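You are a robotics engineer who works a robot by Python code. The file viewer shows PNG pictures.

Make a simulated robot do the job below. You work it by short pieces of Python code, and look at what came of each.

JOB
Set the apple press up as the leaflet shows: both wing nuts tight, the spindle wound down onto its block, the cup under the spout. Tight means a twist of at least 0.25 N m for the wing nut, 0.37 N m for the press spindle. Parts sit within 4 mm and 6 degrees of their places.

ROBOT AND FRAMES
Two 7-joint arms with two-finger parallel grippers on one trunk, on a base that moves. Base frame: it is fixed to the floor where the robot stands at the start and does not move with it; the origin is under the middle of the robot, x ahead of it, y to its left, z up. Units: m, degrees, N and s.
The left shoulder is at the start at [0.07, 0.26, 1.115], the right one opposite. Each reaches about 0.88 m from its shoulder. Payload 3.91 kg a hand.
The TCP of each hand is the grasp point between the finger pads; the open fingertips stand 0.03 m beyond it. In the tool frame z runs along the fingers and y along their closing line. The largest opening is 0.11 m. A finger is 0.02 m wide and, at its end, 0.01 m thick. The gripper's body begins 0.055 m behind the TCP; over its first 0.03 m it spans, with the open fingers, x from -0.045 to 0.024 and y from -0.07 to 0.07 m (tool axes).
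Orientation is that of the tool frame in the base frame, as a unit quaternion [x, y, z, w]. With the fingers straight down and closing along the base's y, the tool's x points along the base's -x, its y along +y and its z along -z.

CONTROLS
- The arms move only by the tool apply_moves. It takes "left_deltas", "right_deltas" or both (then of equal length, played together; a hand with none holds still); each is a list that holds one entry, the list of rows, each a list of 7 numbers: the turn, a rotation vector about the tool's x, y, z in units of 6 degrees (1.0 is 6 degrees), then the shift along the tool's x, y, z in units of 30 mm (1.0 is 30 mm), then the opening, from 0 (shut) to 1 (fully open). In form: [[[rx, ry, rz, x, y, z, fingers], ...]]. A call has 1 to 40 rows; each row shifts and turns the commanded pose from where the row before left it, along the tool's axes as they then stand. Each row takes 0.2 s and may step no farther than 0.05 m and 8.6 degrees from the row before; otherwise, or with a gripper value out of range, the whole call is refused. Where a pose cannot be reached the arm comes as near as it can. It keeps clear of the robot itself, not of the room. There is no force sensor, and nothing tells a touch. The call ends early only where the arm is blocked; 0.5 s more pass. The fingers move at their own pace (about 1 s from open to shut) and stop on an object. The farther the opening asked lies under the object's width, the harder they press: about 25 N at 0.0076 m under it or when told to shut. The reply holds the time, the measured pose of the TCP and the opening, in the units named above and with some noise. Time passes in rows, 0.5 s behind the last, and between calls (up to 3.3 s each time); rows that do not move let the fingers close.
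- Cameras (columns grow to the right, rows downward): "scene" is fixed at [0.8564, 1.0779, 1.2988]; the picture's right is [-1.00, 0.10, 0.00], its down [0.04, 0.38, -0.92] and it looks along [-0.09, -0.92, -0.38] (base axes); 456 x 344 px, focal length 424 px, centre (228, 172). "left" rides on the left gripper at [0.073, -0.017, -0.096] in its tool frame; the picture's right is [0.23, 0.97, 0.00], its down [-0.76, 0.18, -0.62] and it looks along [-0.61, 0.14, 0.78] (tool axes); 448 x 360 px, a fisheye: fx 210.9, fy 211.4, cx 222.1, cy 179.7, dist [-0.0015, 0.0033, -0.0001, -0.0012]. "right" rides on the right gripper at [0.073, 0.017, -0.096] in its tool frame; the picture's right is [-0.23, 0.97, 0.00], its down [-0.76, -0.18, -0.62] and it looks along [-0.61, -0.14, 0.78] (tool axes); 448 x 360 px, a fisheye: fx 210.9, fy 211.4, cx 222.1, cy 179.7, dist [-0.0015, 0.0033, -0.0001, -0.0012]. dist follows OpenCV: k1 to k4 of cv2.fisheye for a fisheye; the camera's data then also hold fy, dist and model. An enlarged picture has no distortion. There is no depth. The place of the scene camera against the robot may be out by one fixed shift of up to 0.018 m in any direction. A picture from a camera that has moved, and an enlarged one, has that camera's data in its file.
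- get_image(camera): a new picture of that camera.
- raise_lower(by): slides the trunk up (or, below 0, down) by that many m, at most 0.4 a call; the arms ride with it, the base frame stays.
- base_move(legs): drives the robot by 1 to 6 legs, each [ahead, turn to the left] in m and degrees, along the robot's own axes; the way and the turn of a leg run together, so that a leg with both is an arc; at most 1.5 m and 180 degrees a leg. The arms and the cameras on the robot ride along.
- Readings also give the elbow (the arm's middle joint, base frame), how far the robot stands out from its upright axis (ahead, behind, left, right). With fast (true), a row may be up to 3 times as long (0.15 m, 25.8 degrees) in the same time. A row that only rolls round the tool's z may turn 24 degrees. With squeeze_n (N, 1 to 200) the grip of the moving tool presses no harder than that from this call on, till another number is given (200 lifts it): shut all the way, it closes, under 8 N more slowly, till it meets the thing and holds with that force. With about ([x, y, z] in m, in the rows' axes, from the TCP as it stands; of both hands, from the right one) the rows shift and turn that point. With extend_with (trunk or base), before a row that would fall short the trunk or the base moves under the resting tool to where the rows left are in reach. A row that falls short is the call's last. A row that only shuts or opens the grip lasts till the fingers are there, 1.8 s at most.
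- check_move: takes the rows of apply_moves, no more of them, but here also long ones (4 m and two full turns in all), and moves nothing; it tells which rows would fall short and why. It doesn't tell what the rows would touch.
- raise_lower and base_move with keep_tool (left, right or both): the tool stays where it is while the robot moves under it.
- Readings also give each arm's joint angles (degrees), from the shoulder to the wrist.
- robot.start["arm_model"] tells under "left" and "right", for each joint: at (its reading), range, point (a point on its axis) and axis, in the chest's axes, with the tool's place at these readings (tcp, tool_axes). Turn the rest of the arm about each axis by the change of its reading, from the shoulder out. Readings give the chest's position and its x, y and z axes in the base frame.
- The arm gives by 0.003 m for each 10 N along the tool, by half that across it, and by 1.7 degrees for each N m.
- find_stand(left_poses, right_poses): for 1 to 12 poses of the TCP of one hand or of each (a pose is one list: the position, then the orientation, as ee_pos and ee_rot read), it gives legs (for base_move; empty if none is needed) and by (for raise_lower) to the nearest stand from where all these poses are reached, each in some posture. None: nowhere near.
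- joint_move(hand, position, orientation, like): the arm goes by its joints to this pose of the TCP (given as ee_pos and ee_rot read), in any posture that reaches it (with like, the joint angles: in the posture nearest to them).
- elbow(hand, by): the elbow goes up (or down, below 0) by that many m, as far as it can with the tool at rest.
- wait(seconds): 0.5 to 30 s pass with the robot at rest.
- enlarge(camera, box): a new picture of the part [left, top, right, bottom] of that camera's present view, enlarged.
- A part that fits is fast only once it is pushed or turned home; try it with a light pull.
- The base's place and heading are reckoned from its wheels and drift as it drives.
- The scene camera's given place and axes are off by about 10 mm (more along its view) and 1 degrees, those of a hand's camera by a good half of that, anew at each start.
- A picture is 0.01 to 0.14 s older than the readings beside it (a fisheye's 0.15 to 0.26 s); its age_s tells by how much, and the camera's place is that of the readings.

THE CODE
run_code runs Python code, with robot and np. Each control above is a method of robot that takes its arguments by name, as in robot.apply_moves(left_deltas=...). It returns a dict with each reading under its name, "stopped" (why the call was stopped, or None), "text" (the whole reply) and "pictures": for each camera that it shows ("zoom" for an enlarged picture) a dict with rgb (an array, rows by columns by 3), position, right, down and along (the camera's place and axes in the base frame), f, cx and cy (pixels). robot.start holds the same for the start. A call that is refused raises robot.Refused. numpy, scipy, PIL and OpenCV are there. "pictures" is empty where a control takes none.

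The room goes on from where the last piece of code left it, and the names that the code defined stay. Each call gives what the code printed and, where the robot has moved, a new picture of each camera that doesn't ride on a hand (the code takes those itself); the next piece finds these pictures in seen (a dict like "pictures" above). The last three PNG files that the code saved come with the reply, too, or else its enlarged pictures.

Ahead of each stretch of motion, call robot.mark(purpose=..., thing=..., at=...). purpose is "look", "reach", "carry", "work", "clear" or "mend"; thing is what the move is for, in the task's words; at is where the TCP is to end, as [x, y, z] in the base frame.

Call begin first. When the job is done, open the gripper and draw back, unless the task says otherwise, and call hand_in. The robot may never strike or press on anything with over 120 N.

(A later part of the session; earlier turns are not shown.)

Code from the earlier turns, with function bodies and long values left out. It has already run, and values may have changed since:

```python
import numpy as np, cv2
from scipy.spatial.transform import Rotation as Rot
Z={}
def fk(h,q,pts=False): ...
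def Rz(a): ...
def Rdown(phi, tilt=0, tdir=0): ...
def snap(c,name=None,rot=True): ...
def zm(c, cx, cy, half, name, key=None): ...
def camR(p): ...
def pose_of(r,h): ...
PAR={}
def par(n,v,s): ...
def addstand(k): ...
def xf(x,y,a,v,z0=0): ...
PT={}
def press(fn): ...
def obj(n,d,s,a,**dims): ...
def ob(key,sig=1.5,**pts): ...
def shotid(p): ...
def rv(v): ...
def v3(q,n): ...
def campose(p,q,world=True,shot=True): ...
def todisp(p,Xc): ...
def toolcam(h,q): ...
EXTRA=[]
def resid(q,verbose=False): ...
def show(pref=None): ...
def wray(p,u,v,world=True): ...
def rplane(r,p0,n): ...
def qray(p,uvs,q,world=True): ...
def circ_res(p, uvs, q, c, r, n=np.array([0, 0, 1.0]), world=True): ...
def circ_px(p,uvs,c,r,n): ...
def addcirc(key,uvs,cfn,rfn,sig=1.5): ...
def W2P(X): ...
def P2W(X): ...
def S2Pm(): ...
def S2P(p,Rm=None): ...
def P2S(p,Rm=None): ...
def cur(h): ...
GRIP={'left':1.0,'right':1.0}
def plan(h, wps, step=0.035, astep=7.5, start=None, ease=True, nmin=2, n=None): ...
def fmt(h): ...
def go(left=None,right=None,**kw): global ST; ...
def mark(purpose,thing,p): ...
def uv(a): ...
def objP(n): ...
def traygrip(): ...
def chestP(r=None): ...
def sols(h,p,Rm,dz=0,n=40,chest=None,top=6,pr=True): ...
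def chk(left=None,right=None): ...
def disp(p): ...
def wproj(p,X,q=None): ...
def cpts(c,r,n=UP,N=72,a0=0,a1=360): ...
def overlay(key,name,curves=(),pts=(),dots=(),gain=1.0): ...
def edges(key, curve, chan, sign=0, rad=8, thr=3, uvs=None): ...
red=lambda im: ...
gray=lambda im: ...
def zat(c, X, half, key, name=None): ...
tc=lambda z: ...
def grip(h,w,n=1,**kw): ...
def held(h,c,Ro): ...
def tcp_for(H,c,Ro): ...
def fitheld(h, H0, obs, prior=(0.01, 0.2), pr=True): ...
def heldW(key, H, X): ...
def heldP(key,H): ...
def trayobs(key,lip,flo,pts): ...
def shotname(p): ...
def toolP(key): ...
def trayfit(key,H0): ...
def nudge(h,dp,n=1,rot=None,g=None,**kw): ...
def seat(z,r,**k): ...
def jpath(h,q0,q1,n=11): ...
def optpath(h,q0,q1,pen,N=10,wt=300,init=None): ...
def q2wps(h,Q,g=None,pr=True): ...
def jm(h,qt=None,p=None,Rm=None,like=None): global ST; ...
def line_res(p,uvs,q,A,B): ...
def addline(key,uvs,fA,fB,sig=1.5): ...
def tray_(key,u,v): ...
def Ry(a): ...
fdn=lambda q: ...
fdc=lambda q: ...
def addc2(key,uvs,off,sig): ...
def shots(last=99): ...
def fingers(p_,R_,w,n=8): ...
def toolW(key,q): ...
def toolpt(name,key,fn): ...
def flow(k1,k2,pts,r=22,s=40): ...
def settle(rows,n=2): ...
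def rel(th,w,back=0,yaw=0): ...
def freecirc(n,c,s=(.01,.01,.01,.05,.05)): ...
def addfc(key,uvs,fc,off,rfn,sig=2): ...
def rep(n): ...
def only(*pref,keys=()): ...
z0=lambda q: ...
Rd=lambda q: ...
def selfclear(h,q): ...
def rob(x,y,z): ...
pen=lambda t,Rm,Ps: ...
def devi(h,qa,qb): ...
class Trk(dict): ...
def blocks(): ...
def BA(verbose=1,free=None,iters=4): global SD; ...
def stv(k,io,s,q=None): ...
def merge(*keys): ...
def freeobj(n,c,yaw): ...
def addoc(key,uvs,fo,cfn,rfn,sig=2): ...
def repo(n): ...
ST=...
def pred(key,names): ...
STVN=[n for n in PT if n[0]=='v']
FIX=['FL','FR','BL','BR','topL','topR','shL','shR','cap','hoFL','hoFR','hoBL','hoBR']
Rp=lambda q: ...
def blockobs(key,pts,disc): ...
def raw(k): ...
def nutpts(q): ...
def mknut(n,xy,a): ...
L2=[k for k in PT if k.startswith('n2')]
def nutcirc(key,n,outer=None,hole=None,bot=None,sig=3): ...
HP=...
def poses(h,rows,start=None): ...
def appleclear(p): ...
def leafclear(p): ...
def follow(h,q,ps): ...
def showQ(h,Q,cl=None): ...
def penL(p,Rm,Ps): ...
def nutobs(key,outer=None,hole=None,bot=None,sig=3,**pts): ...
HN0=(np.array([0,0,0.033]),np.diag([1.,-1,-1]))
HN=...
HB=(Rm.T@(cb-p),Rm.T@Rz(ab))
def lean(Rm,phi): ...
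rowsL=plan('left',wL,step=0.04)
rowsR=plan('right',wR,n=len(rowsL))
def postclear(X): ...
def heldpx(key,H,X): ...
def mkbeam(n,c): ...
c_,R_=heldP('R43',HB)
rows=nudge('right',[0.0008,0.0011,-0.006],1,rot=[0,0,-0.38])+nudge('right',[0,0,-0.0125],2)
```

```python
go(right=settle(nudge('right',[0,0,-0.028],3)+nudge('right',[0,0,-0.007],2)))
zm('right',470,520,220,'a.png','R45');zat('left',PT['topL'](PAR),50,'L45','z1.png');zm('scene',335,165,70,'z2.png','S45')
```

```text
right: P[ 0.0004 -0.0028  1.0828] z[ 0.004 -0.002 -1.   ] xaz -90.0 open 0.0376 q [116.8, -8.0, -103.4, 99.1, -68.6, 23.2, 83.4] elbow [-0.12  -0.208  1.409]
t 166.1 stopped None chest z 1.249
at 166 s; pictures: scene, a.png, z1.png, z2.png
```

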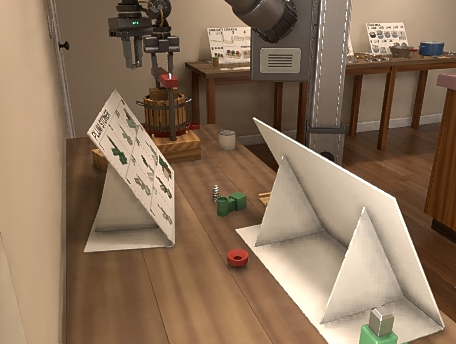

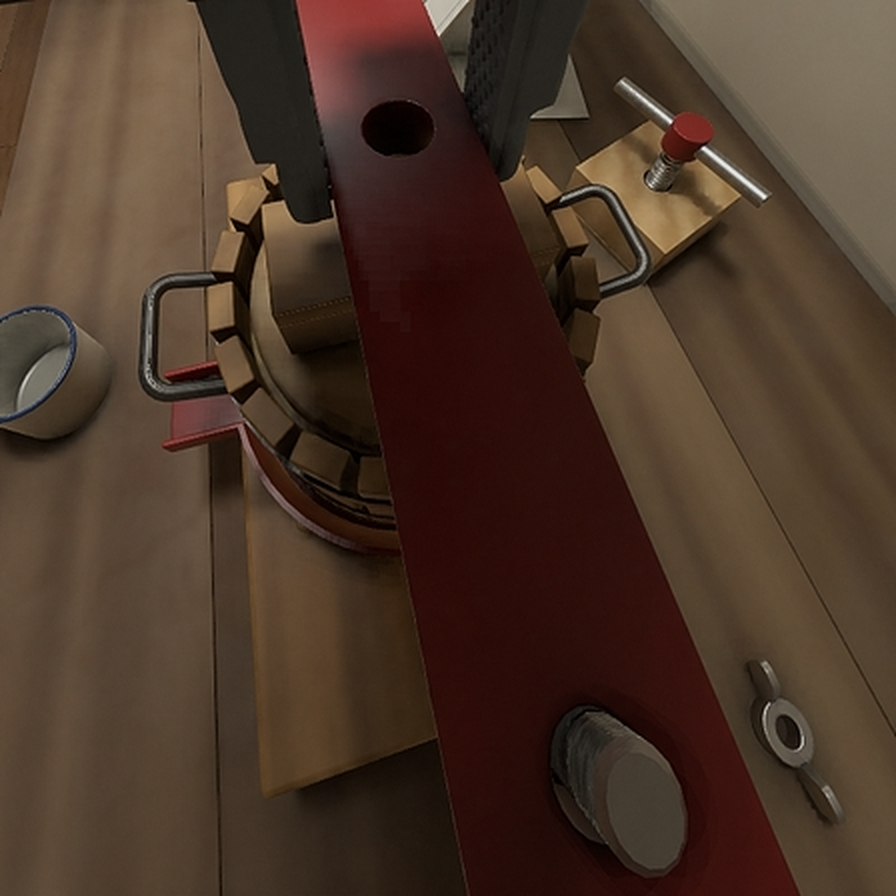

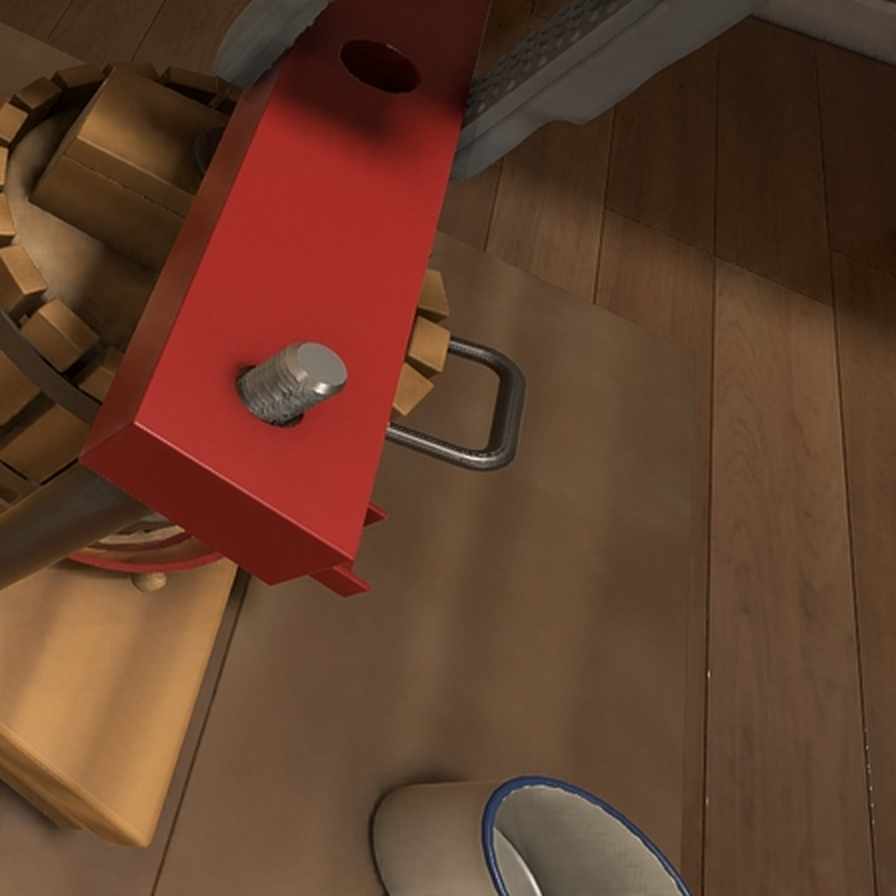

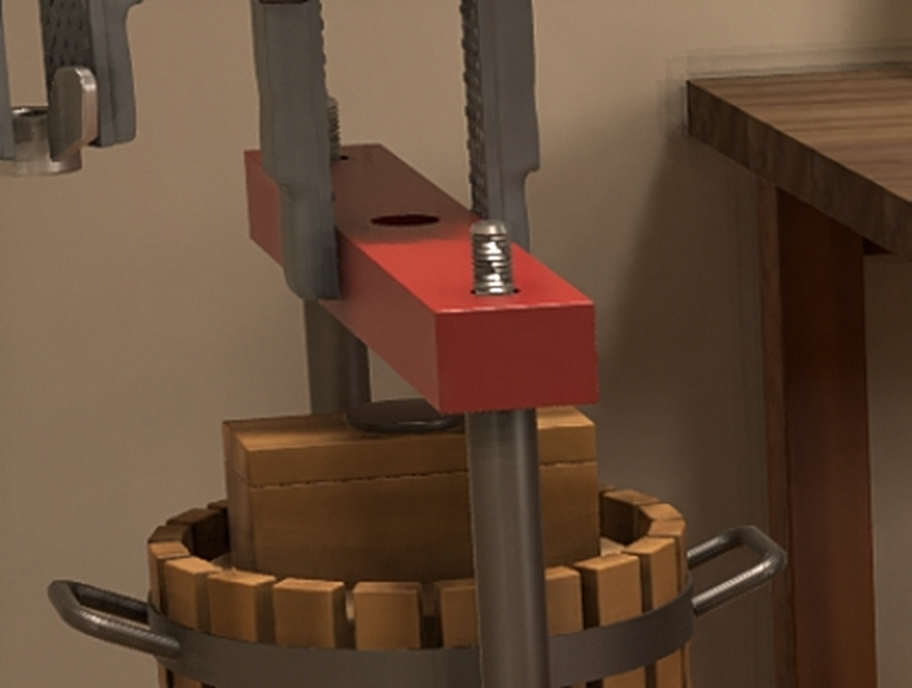

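```python
c2,a2=objP('n2');print(c2,a2)
pR,RR=cur('right');pL,RL=cur('left')
G0=GRIP['right'];GRIP['right']=0.056/0.11
wR=[(pR+[0.002,0,0.034],None,None),([0.075,-0.06,1.125],None,None),([0.13,-0.16,1.06],Rdown(a2-180),0.04),([c2[0],c2[1],0.96],Rdown(a2-180),0.04),([c2[0],c2[1],0.89],Rdown(a2-180),0.04)]
rowsR=[[0,0,0,0,0,0,0.056/0.11]]+plan('right',wR);GRIP['right']=G0
chk(right=rowsR);print(len(rowsR))
def pressclear(X):
    beam=np.linalg.norm(np.maximum(0,np.maximum([-0.019,-0.13,1.045]-X,X-[0.019,0.13,1.069])))
    return min(beam,postclear(X))
def armclear(h,QQ,cl):
    c,C=chestP();o=[]
    for q in QQ:
        Ps=fk(h,q,True)[2];o.append(min(cl(c+C@x) for x in np.vstack([np.linspace(Ps[3],Ps[4],8),np.linspace(Ps[4],Ps[6],4)])))
    return np.round(o,3)
ps=poses('right',rowsR)+[(np.array([c2[0],c2[1],0.834]),Rdown(a2-180))]
QQ=follow('right',np.array(ST['right_joint angles']),ps);print(armclear('right',QQ,pressclear),np.round(QQ[-1]))
print(np.round([min(pressclear(p+Rm@x) for x in HP) for p,Rm in ps],3))
wL=[([0.03,0.125,1.145],Rdown(117),None),([0,0.1079,1.131],Rdown(118),None)]
rowsL=plan('left',wL,step=0.025);chk(left=rowsL);print(np.round(follow('left',np.array(ST['left_joint angles']),poses('left',rowsL))[-1]))
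print(robot.check_move(left_deltas=[rowsL]))
```

```text
[ 0.1348 -0.1804  0.8007] 91.2374219622674
CHK every row is in reach
16
[0.149 0.163 0.183 0.188 0.19  0.192 0.188 0.182 0.176 0.168 0.153 0.138
 0.129 0.12  0.116 0.112 0.078] [  87.  -11. -136.   46.  -52.   27.   42.]
[0.01  0.01  0.02  0.023 0.026 0.039 0.051 0.064 0.076 0.074 0.064 0.064
 0.072 0.08  0.08  0.08  0.08 ]
CHK every row is in reach
[ 130.   24. -108.  134.  -64.   25.  163.]
{'stopped': None, 'text': 'every row is in reach', 'every row is in reach': '', 'pictures': {}}
at 166 s; pictures: scene
```

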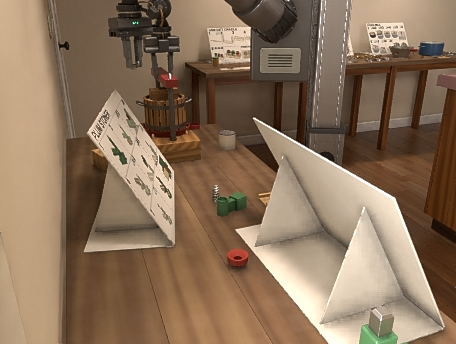

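```python
mark('clear','beam',pR+[0.002,0,0.034])
go(right=rowsR[:1])
mark('reach','second wing nut (right hand); first wing nut to the left stud (left hand)',[c2[0],c2[1],0.834])
rl=[[0]*6+[0]]*6+rowsL
go(left=settle(rl),right=settle(rowsR[1:]))
zat('left',PT['topL'](PAR),60,'L46','a.png');zat('right',PT['n2t'](PAR),45,'R46','z1.png');zm('scene',338,150,40,'z2.png','S46')
pred('L46',['topL','FL','FR','BL','BR']);pred('R46',L2);pred('S46',['topL'])
print(armclear('right',[np.array(ST['right_joint angles'])],pressclear))
```

```text
right: P[ 0.001  -0.0027  1.0825] z[ 0.004 -0.002 -1.   ] xaz -90.0 open 0.056 q [116.7, -8.1, -103.5, 98.9, -68.6, 23.3, 83.3] elbow [-0.12  -0.206  1.407]
t 166.9 stopped None chest z 1.249
left: P[-0.0002  0.1064  1.1291] z[-0.005 -0.003 -1.   ] xaz 118.2 open 0.0199 q [129.0, 23.8, -109.3, 133.8, -63.0, 23.8, 162.9] elbow [0.075 0.327 1.471]
right: P[ 0.1317 -0.1782  0.8875] z[-0.005  0.004 -1.   ] xaz -88.8 open 0.0399 q [91.2, -7.7, -127.3, 51.7, -59.7, 23.4, 39.1] elbow [-0.086 -0.229  1.243]
t 171.2 stopped None chest z 1.2554
L46 topL=(453,417), BL=(131,732), BR=(767,121)
R46 n2Apl=(406,332), n2Bpl=(391,227), n2Cpl=(371,158), n2Dpl=(376,228), n2Epl=(408,377), n2Apr=(441,325), n2Bpr=(426,219), n2Cpr=(406,150), n2Dpr=(409,221), n2Epr=(441,369), n2Aml=(458,526), n2Bml=(476,537), n2Cml=(502,633), n2Dml=(497,680), n2Eml=(458,565), n2Amr=(495,517), n2Bmr=(515,528), n2Cmr=(542,623), n2Dmr=(535,670), n2Emr=(493,557), n2t=(449,421), n2b=(449,474)
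S46 topL=(472,306)
[0.112]
at 171 s; pictures: scene, a.png, z1.png, z2.png
```

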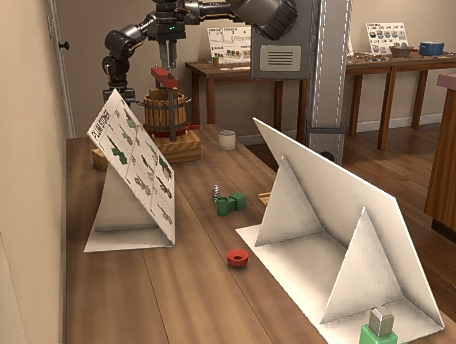

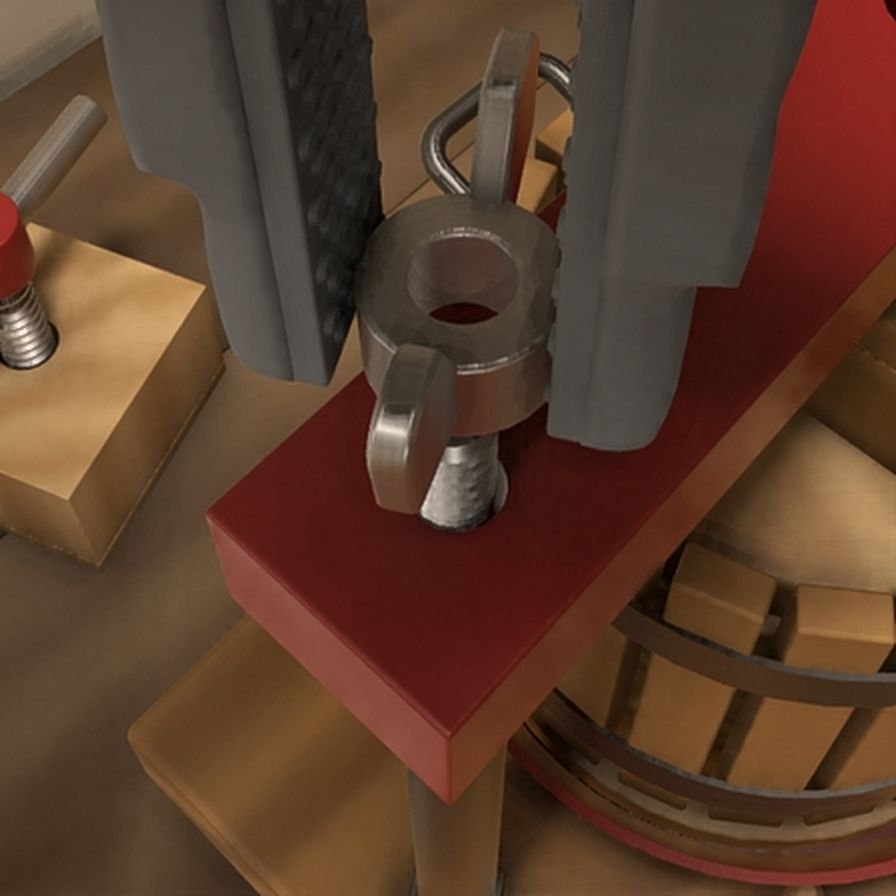

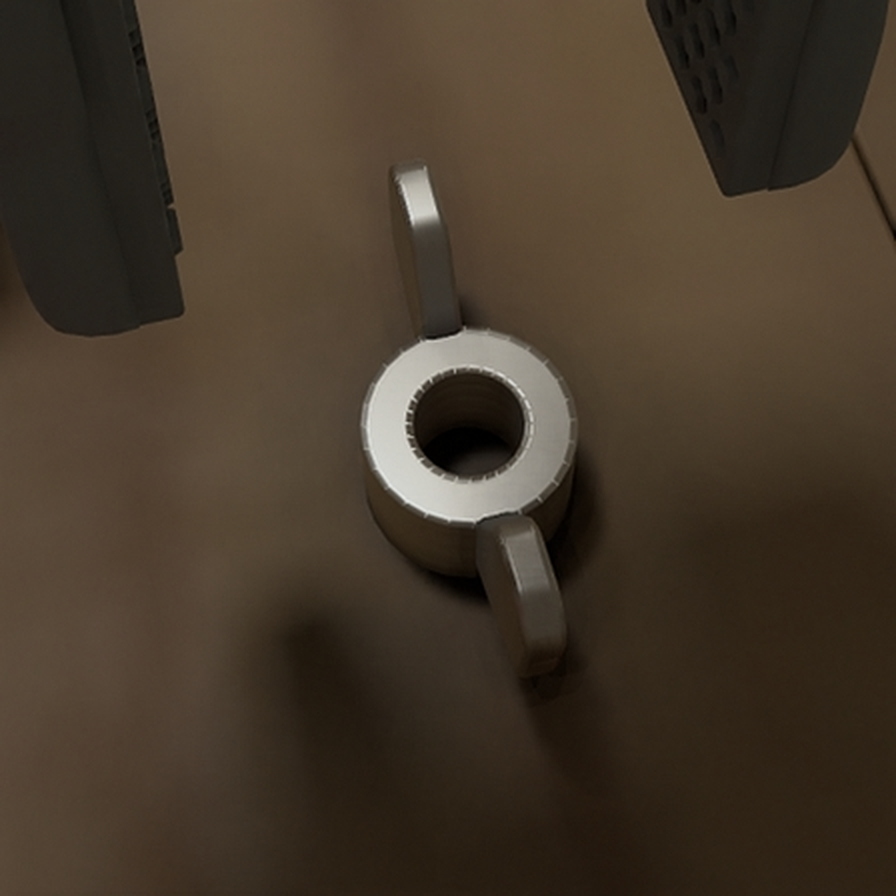

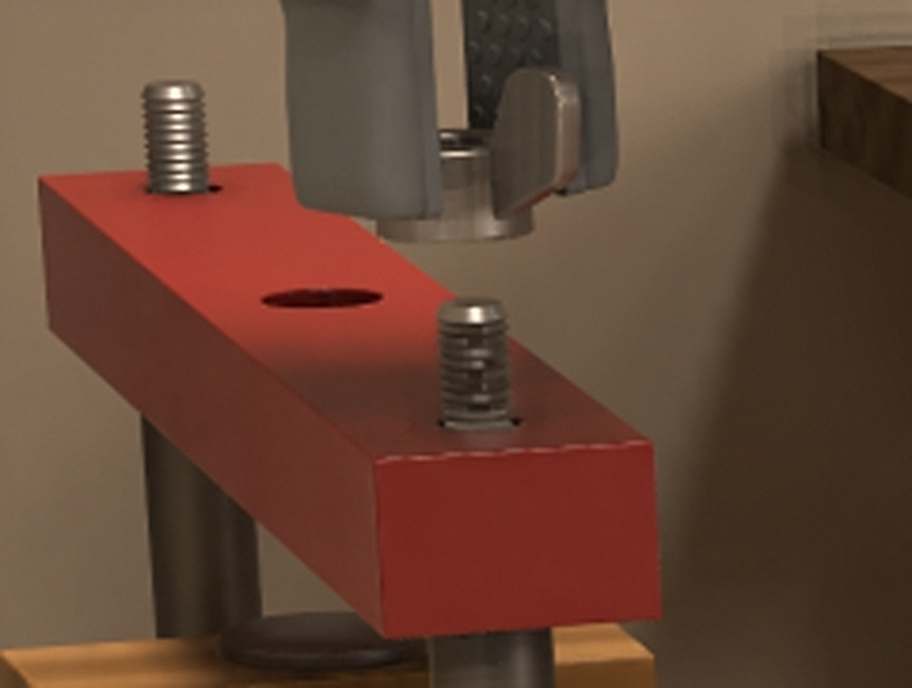

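```python
BPo=mkbeam('bp',[0,0,1.0457])
EXTRA.append(lambda q:np.array([(q['bpz']-PT['shL'](q)[2])/0.0003,q['bpa']/0.001,q['bpb']/0.003]))
ob('S46',2,bpLtB=(376,459),bpLtF=(652,441),bpLbB=(385,638),bpLbF=(661,617),bpRtB=(38,177),bpRtF=(279,163),bpRbB=(49,327),bphC=(323,297),topL=(472,304),topR=(173,86))
ob('L46',2,bpLtB=(207,515),bpLtF=(452,735),bpLbF=(450,804),bpLbB=(232,597))
ob('L46',3,BL=(128,737))
addcirc('L46',[(420,515),(440,528),(465,531),(492,520),(508,495),(500,462)],PT['bphL'],lambda q:q['bme'],2)
addline('L46',[(896,250),(750,410),(600,578)],PT['bpLtF'],PT['bpRtF'],2)
HN=fitheld('left',HN,nutobs('L46',outer=[(357,290),(372,235),(420,203),(470,195),(530,210),(550,350),(510,368),(460,374),(375,335)],hole=[(407,275),(420,245),(462,227),(505,242),(521,275),(507,308),(462,324),(420,308)],bot=[(540,408),(500,431),(460,437)],Dpl=(418,514),Dpr=(380,505),Cml=(536,35),Cmr=(502,29)),prior=(0.001,0.02));print(np.round(HN[0]*1000,1))
nutcirc('R46','n2',[(361,425),(372,380),(410,342),(470,326),(530,342),(565,380),(579,425),(568,475),(535,510),(470,527),(410,510),(373,472)],[(405,423),(420,385),(468,367),(515,383),(535,423),(518,465),(470,483),(422,466)],[(380,530),(420,567),(465,577)],3)
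ob('R46',6,n2Apl=(424,338),n2Apr=(462,330),n2Cpl=(392,167),n2Cpr=(426,161),n2Aml=(480,523),n2Amr=(520,515),n2Dml=(525,678),n2Dmr=(560,668))
BA();repo('bp')
c_,R_=heldP('L46',HN);print('nut',np.round(c_*1000,1),Rot.from_matrix(R_).as_euler('xyz',degrees=True),'stud',np.round(W2P(PT['topL'](PAR))*1000,1))
print(np.round(wproj(Z['S46'],P2W(c_))),'vs (455.5,227)')
for k in('L46','R46'):
    p,Rm=toolP(k);print(k,np.round(p,4),np.round(Rm[:,2],4),np.degrees(np.arctan2(Rm[1,0],Rm[0,0])))
c2,a2=objP('n2');print(c2,a2)
st=[P2W([0.0048*np.cos(a),0.1079+0.0048*np.sin(a),z]) for a in np.linspace(0,6.28,24) for z in (1.069,1.0845)]
overlay('L46','a.png',[np.array(st)])
```

```text
fit rms 1.12 dt mm [-0.1 -0.1  0.1] dr deg [-0.   0.3 -0.3] sd [0.5 0.3 0.7] [1.  0.9 0.8]
[-0.3 -0.2 33.3]
L1base fiR [-3.8 -0.1]
R1base fiR [3.8 0.1]
R1base hobFR [0.  4.5]
R21c bkBR [-4.8 -5.9]
L28n n1Eml [13.9 21. ]
rms 0.71
bp P [ -0.7  -1.  177.4] rot [  0.   -0.  -90.1] sd [0.7 1.1 0.4] [0.  0.1 0.1]
nut [   0.6  104.9 1096.4] [ -0.3906   0.0495 118.5933] stud [  -0.   107.9 1085.8]
[[458. 222.]] vs (455.5,227)
L46 [0.0007 0.1055 1.1297] [-0.0021 -0.0062 -1.    ] 118.23560607298785
R46 [ 0.1321 -0.1779  0.8855] [-0.0031  0.0032 -1.    ] -88.92573162024006
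[ 0.1349 -0.1804  0.8006] 91.48246445849949
at 171 s; pictures: a.png
```

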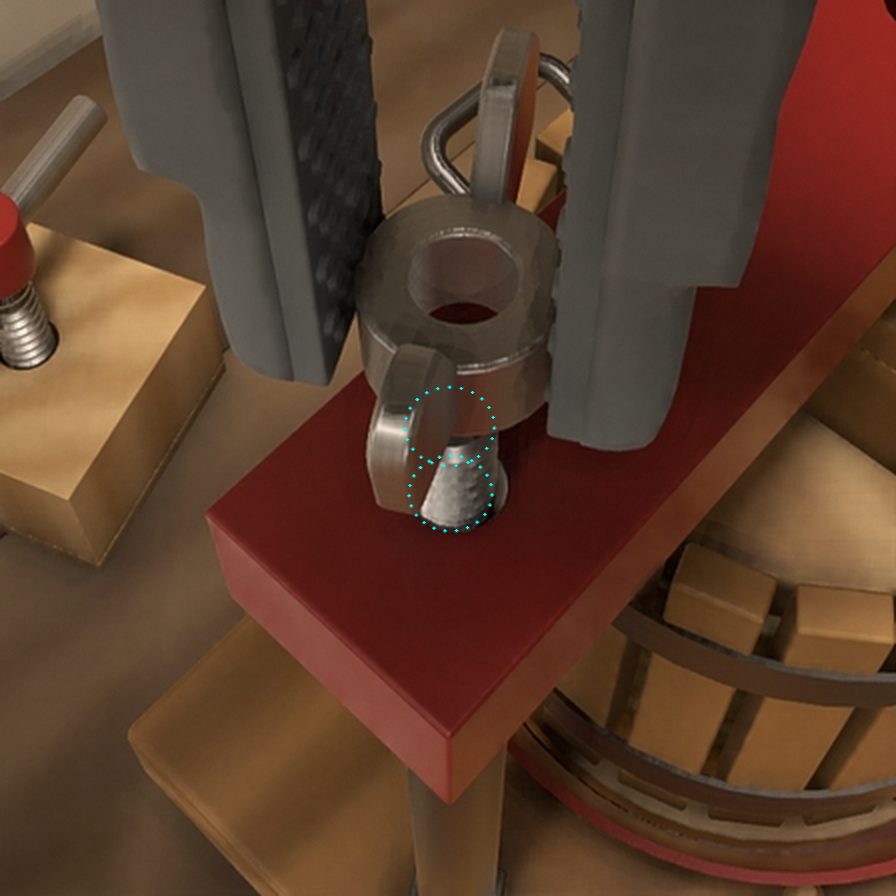

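```python
HN=(np.array([-0.0002,-0.0001,0.0335]),np.diag([1.,-1,-1]))
Rt=Rdown(118.2);pt=np.array([-0.0002,0.1079,1.0857+0.002])-Rt@HN[0]
rl=plan('left',[(pt+[0,0,0.003],Rt,None),(pt,Rt,None)],start=toolP('L46'),n=3)
rr=plan('right',[([c2[0],c2[1],0.8333],Rdown(a2-180),None)],step=0.02,start=toolP('R46'))
go(left=settle(rl),right=settle(rr))
zat('left',PT['topL'](PAR),60,'L47','a.png');zat('right',PT['n2t'](PAR),50,'R47','z1.png');zm('scene',338,150,40,'z2.png','S47')
pred('L47',['topL','bpLtB','bpLtF','bpLbF','bpLbB','BL']);pred('R47',L2)
print(armclear('right',[np.array(ST['right_joint angles'])],pressclear))
```

```text
left: P[-0.0018  0.1069  1.1194] z[ 0.001  0.004 -1.   ] xaz 118.2 open 0.0199 q [127.7, 23.2, -109.8, 134.6, -63.0, 22.0, 163.7] elbow [0.079 0.321 1.469]
right: P[ 0.1358 -0.1814  0.8346] z[ 0.005  0.004 -1.   ] xaz -88.5 open 0.0399 q [83.3, -11.0, -129.7, 39.4, -58.1, 23.8, 33.2] elbow [-0.093 -0.206  1.194]
t 172.6 stopped None chest z 1.2576
L47 topL=(452,429), bpLtB=(200,532), bpLtF=(455,763), bpLbF=(457,837), bpLbB=(229,624), BL=(126,787)
R47 n2Apl=(404,348), n2Bpl=(385,212), n2Cpl=(365,147), n2Dpl=(372,248), n2Epl=(407,414), n2Apr=(444,340), n2Bpr=(427,205), n2Cpr=(405,140), n2Dpr=(410,241), n2Epr=(446,407), n2Aml=(460,549), n2Bml=(478,535), n2Cml=(507,640), n2Dml=(504,719), n2Eml=(461,611), n2Amr=(504,540), n2Bmr=(526,525), n2Cmr=(557,629), n2Dmr=(550,708), n2Emr=(503,602), n2t=(452,440), n2b=(454,519)
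[0.079]
at 173 s; pictures: scene, a.png, z1.png, z2.png
```

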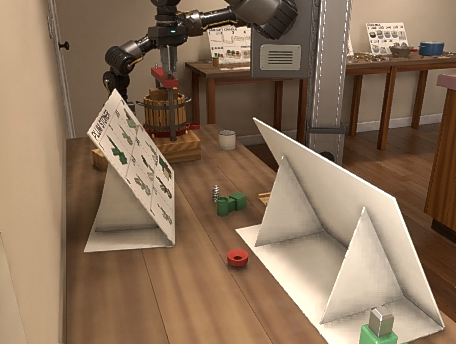

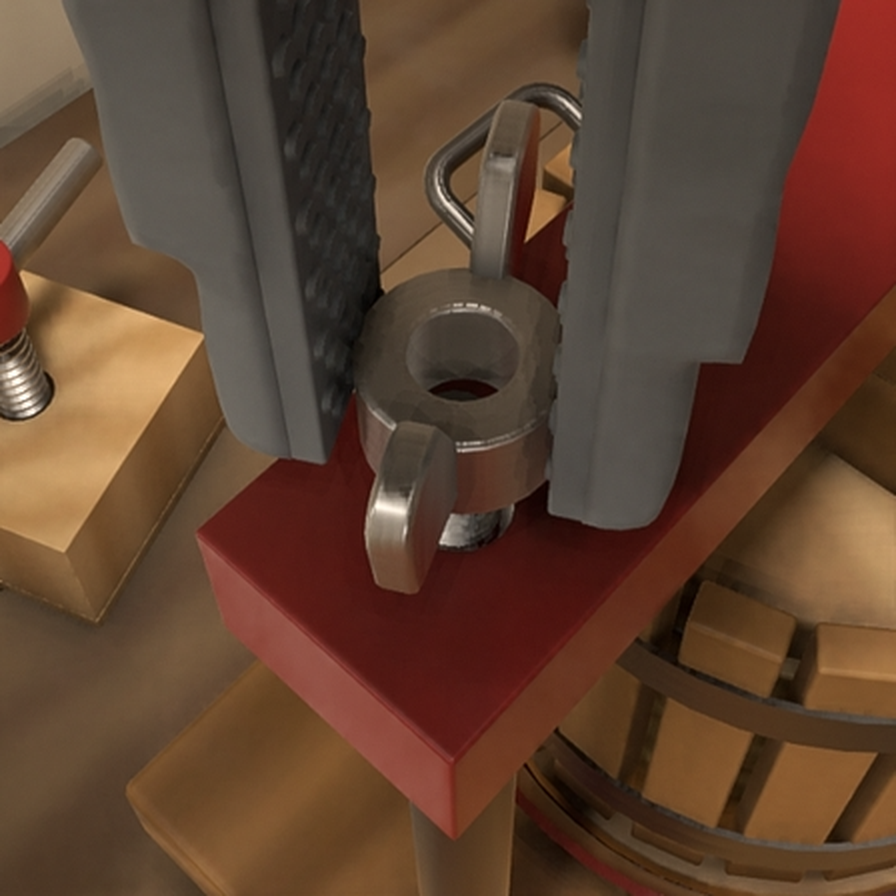

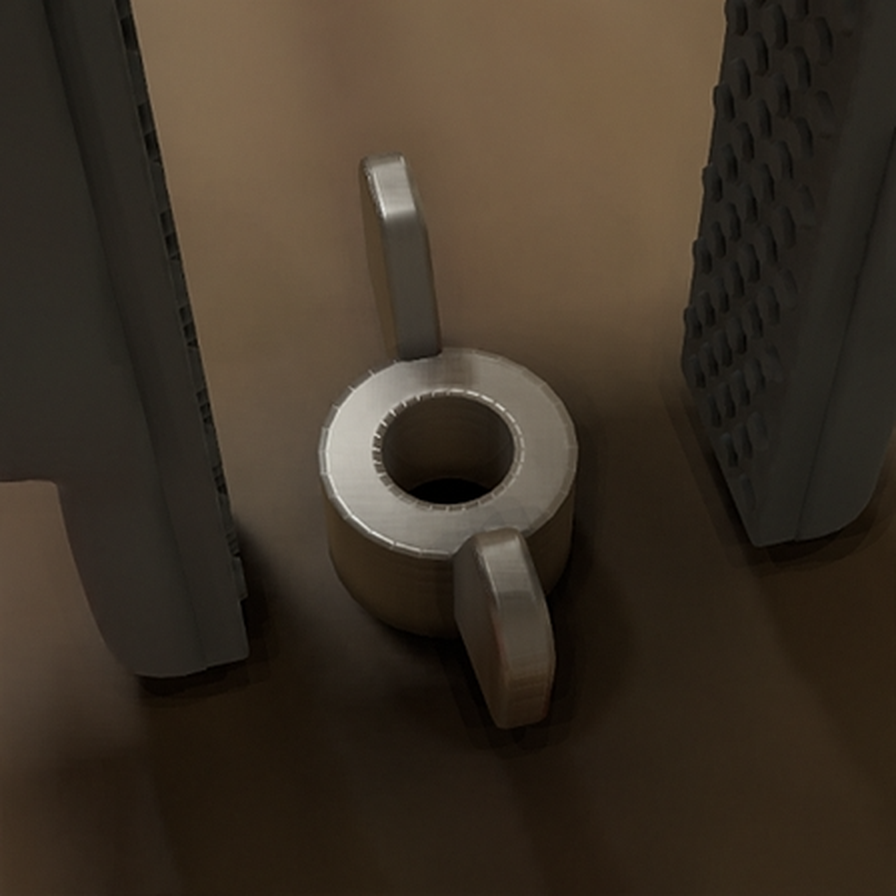

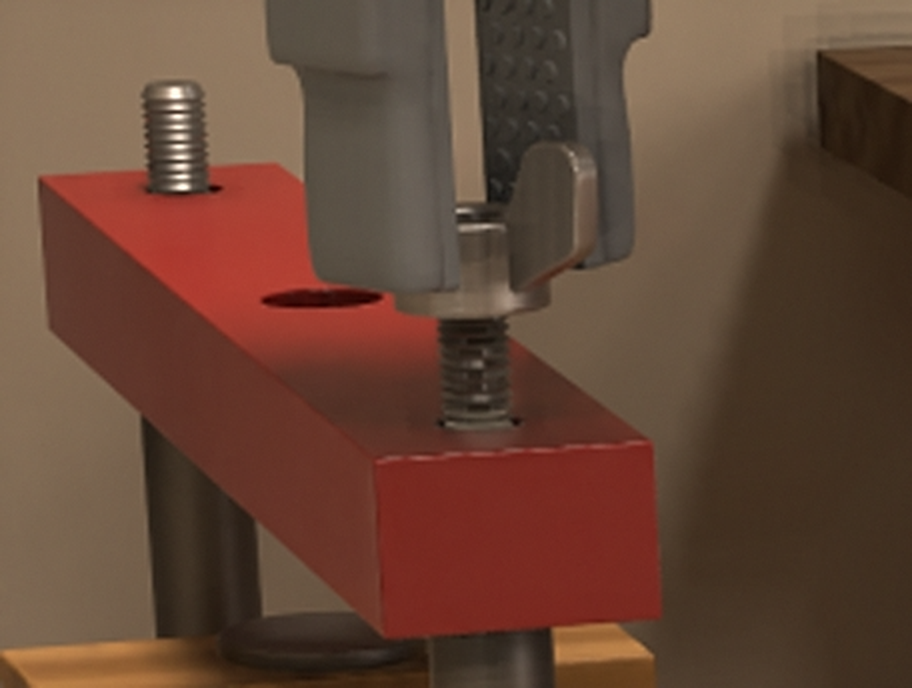

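```python
ob('L47',2,bpLtB=(196,532),bpLtF=(456,762),bpLbF=(455,838),bpLbB=(223,622));ob('L47',3,BL=(125,790))
addline('L47',[(896,285),(750,442),(600,605)],PT['bpLtF'],PT['bpRtF'],2)
o47=dict(outer=[(318,452),(330,405),(375,367),(455,348),(520,365),(560,400),(579,450),(568,500),(530,533),(450,558),(385,547),(335,508)],hole=[(373,450),(390,408),(447,386),(503,405),(525,450),(505,492),(448,512),(392,494)],bot=[(340,585),(390,627),(440,638)])
nutcirc('R47','n2',**o47)
BA(0)
c_,R_=heldP('L47',HN);print('nut',np.round(c_*1000,1),Rot.from_matrix(R_).as_euler('xyz',degrees=True),'stud',np.round(W2P(PT['topL'](PAR))*1000,1))
print(np.round(wproj(Z['S47'],P2W(c_))),'vs (473,303)')
HN2=fitheld('right',HN0,nutobs('R47',**o47,Amr=(398,360),Aml=(440,355),Cmr=(362,160),Cml=(402,154),Dpr=(502,728),Dpl=(547,718)),prior=(0.01,0.01));print(np.round(HN2[0]*1000,1))
for nm,(u,v) in (('Lnear',(248,656)),('Rnear',(756,547)),('Rfar',(681,367))):
    o,d=tray_('R47',u,v);print(nm,np.round((o+d*(0.03-o[2])/d[2])*1000,1))
p,Rm=toolP('R47');print(np.round(p,4),np.round(Rm[:,2],4),objP('n2'))
```

```text
rms 0.71
nut [  -0.7  107.  1086.1] [ -0.0151  -0.2683 118.1349] stud [  -0.   107.9 1085.7]
[[475. 301.]] vs (473,303)
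fit rms 0.51 dt mm [-0.3  2.5 -0. ] dr deg [-0.2  0.4 -0.1] sd [0.6 0.2 0.8] [0.6 0.6 0.5]
[-0.3  2.5 33. ]
Lnear [ 9.2 21.  30. ]
Rnear [  9.3 -21.1  30. ]
Rfar [-10.1 -20.9  30. ]
[ 0.1373 -0.181   0.8338] [ 0.0043  0.0018 -1.    ] (array([ 0.1349, -0.1805,  0.8006]), np.float64(91.4808422780944))
at 173 s; pictures: none, as the robot has not moved
```

```python
rl=nudge('left',[0.0005,0.0009,0],1)+nudge('left',[0,0,-0.0045],2)
rr=[[0,0,0,0,0.0024/0.03,0,0.03/0.11],[0,0,0,0,0,0,0.026/0.11],[0,0,0,0,0,0,0]]
mark('work','first wing nut',[0,0.1079,1.115])
go(left=settle(rl),right=settle(rr))
zat('left',PT['topL'](PAR),60,'L48','a.png');zat('right',PT['n2t'](PAR),50,'R48','z1.png');zm('scene',338,150,40,'z2.png','S48')
```

```text
left: P[0.0002 0.1077 1.1158] z[-0.001  0.006 -1.   ] xaz 118.2 open 0.0199 q [127.1, 23.2, -110.1, 134.6, -63.1, 21.3, 163.6] elbow [0.079 0.319 1.464]
right: P[ 0.1347 -0.1821  0.8341] z[ 0.004  0.001 -1.   ] xaz -88.4 open 0.0201 q [83.6, -10.3, -128.9, 41.2, -58.2, 22.6, 33.6] elbow [-0.091 -0.208  1.196]
t 173.7 stopped None chest z 1.2576
at 174 s; pictures: scene, a.png, z1.png, z2.png
```

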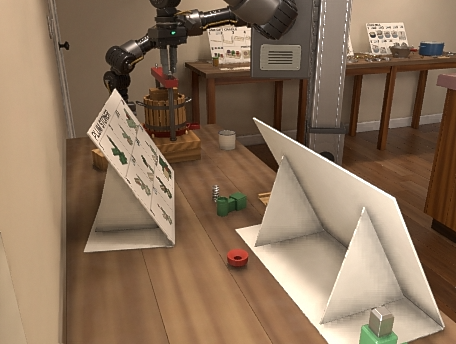

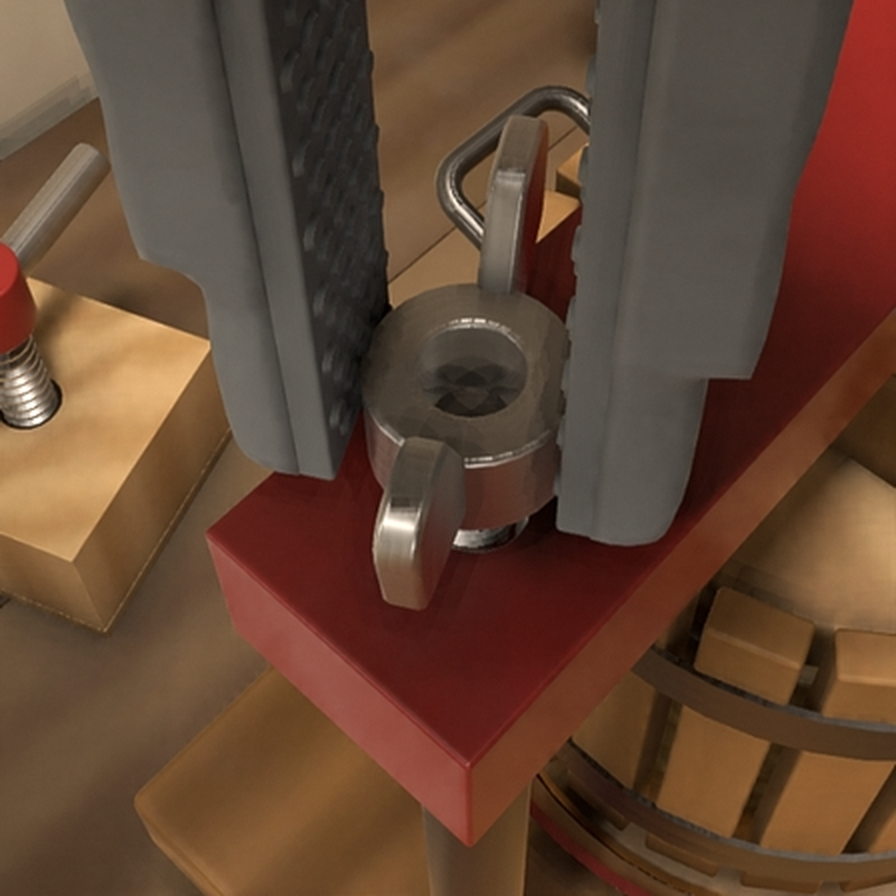

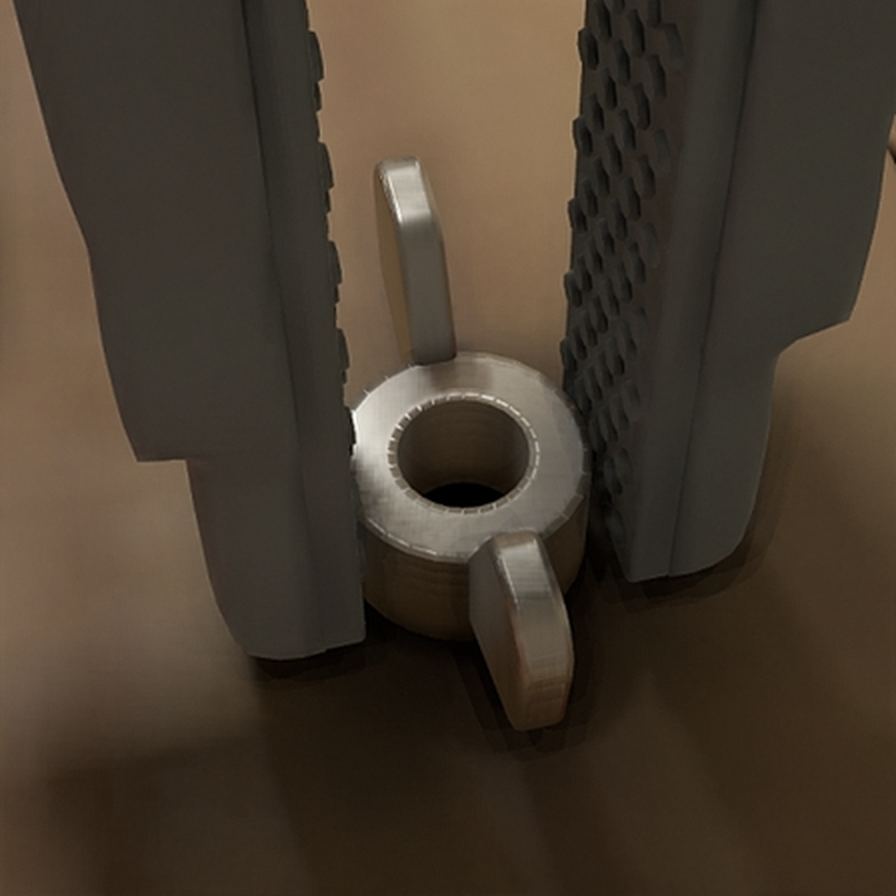

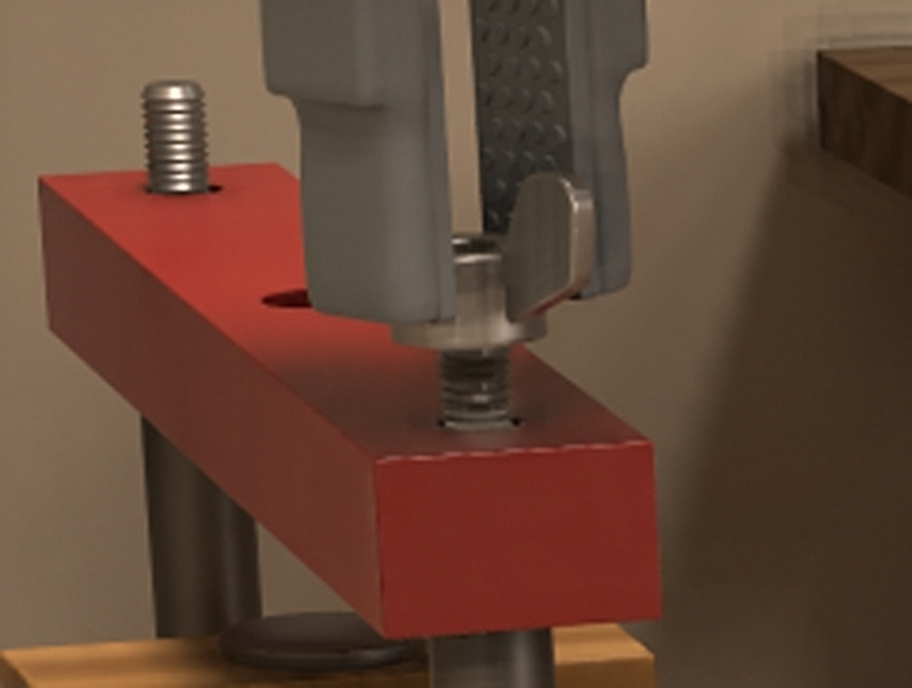

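```python
go(left=settle(nudge('left',[-0.0005,0,-0.0035],1)))
zat('left',PT['topL'](PAR),60,'L49','a.png');zm('scene',338,150,40,'z2.png','S49')
def avgpose(h,n=8):
    P_=[];A_=[];J_=[]
    for _ in range(n):
        r=robot.get_image(camera=h)
        P_.append(r.get(h+'_ee_pos'));
    return r
r=robot.get_image(camera='left');print(r['text'])
```

```text
left: P[-0.0007  0.107   1.1124] z[ 0.001  0.004 -1.   ] xaz 118.2 open 0.0202 q [126.6, 23.1, -110.2, 134.9, -63.0, 20.5, 163.9] elbow [0.082 0.32  1.465]
t 174.4 stopped None chest z 1.2576
taken
at 174 s; pictures: scene, a.png, z2.png
```

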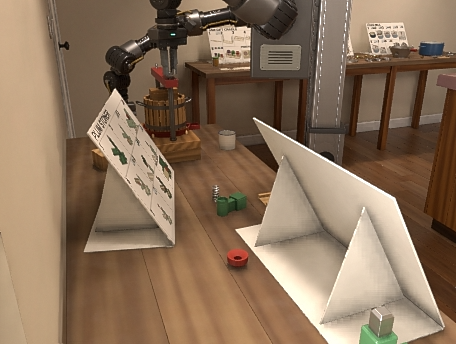

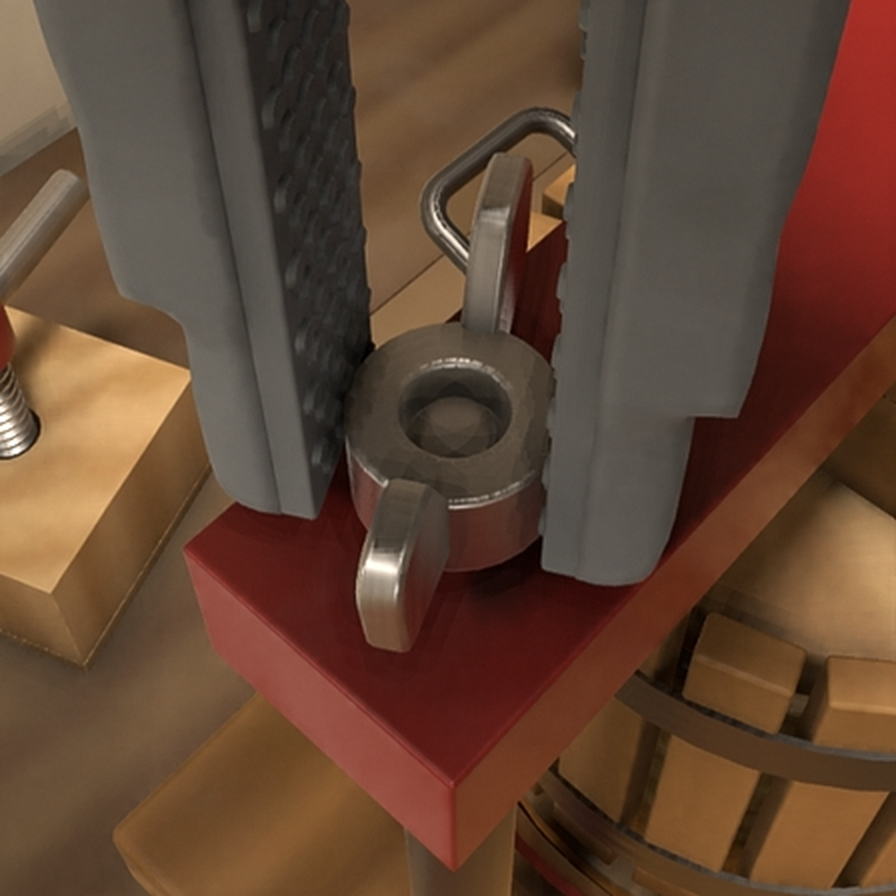

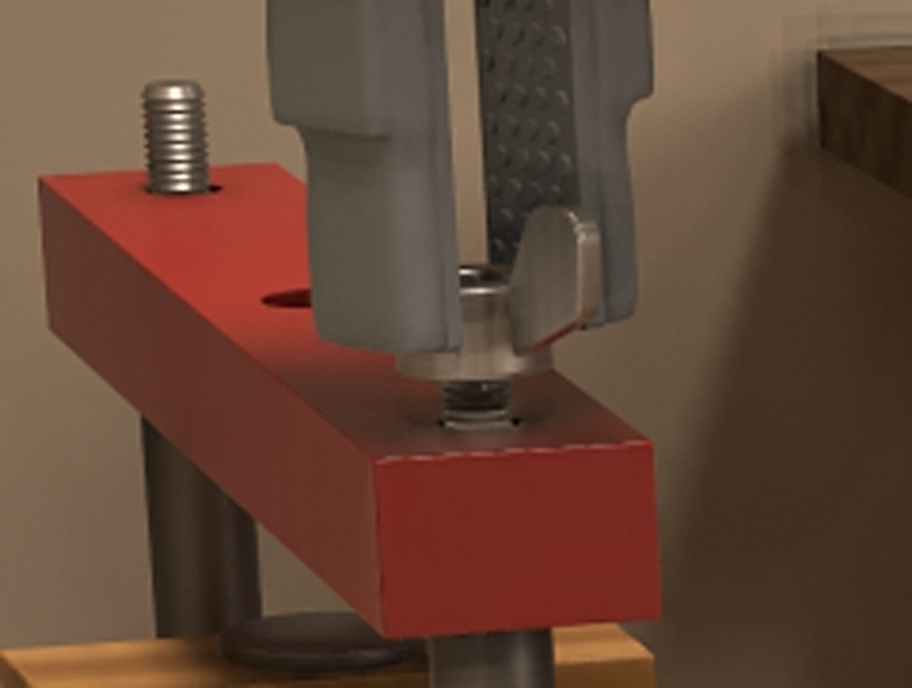

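```python
HN2=fitheld('right',HN0,nutobs('R48',outer=[(353,408),(392,371),(470,352),(535,367),(572,402),(589,452),(578,500),(545,534),(465,560),(400,549),(362,522)],hole=[(388,452),(405,411),(463,390),(518,408),(540,453),(520,495),(463,515),(407,497)],bot=[(368,604),(410,632),(455,640)],Amr=(413,363),Aml=(456,357),Cmr=(377,164),Cml=(417,158),Dpr=(518,731),Dpl=(563,721)),prior=(0.01,0.02));print(np.round(HN2[0]*1000,1))
pR,RR=cur('right')
wR=[(pR+[0,0,0.04],Rdown(-84),None),([0.125,-0.185,0.98],Rdown(-15),None),([0.10,-0.17,1.09],Rdown(55),None),([0.04,-0.13,1.14],Rdown(120),None),([0,-0.1079,1.131],Rdown(148),None)]
rowsR=plan('right',wR,step=0.035,astep=16);print(len(rowsR))
r=robot.check_move(right_deltas=[rowsR]);print(r['text'])
ps=poses('right',rowsR);QQ=follow('right',np.array(ST['right_joint angles']),ps);print(np.round(QQ[-1]));print(armclear('right',QQ,pressclear));print(np.round([min(pressclear(p+Rm@x) for x in HP) for p,Rm in ps],3))
def roll(deg,g,dz=0,mx=24):
    n=int(np.ceil(abs(deg)/mx));return [[0,0,deg/n/6,0,0,dz/n/0.03,g/0.11]]*n
```

```text
fit rms 0.57 dt mm [-1.1  0.3  1. ] dr deg [0.2 0.7 0.1] sd [0.8 0.3 1. ] [0.9 1.  0.6]
[-1.1  0.3 34. ]
18
every row is in reach
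[ 143.   -9. -144.  107.  -19.   37. -150.]
[0.089 0.109 0.117 0.118 0.122 0.125 0.131 0.141 0.154 0.167 0.176 0.183
 0.189 0.193 0.194 0.189 0.183 0.181]
[0.079 0.079 0.078 0.085 0.091 0.089 0.067 0.05  0.05  0.068 0.06  0.05
 0.039 0.037 0.033 0.029 0.027 0.027]
at 174 s; pictures: scene
```

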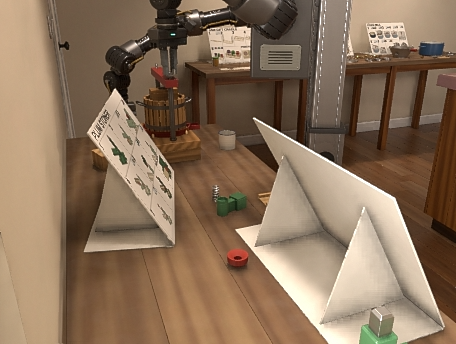

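```python
mark('work','first wing nut (left hand); second wing nut to the right stud (right hand)',[0,0.1079,1.111])
go(left=roll(120,0,0.0012,20),right=settle(rowsR),fast=True)
zat('left',PT['topL'](PAR),60,'L50','a.png');zat('right',PT['topR'](PAR),60,'R50','z1.png');zm('scene',338,150,40,'z2.png','S50')
BN=['topL','topR','FL','FR','BL','BR']+[k for k in PT if k.startswith('bp')]
pred('L50',BN);pred('R50',BN)
```

```text
left: P[0.0006 0.1075 1.1115] z[ 0.008 -0.001 -1.   ] xaz -1.8 open 0.0198 q [125.6, 23.6, -108.4, 135.1, -64.8, 20.2, 43.9] elbow [0.087 0.32  1.459]
right: P[ 0.0001 -0.1051  1.1335] z[-0.009 -0.    -1.   ] xaz 148.1 open 0.0201 q [136.1, -1.4, -129.2, 105.3, -40.3, 35.5, -157.0] elbow [-0.192 -0.223  1.512]
t 179.3 stopped None chest z 1.2572
L50 topL=(452,434), FL=(632,672), bpLtB=(626,725), bpLtF=(674,407), bpLbB=(607,814), bpLbF=(653,517), bphL=(444,515), bphLb=(446,619)
R50 topR=(446,426), BR=(281,602), bpRtB=(468,305), bpRtF=(686,477), bpRbB=(465,398), bpRbF=(663,561), bphR=(456,494), bphRb=(454,577)
at 179 s; pictures: scene, a.png, z1.png, z2.png
```

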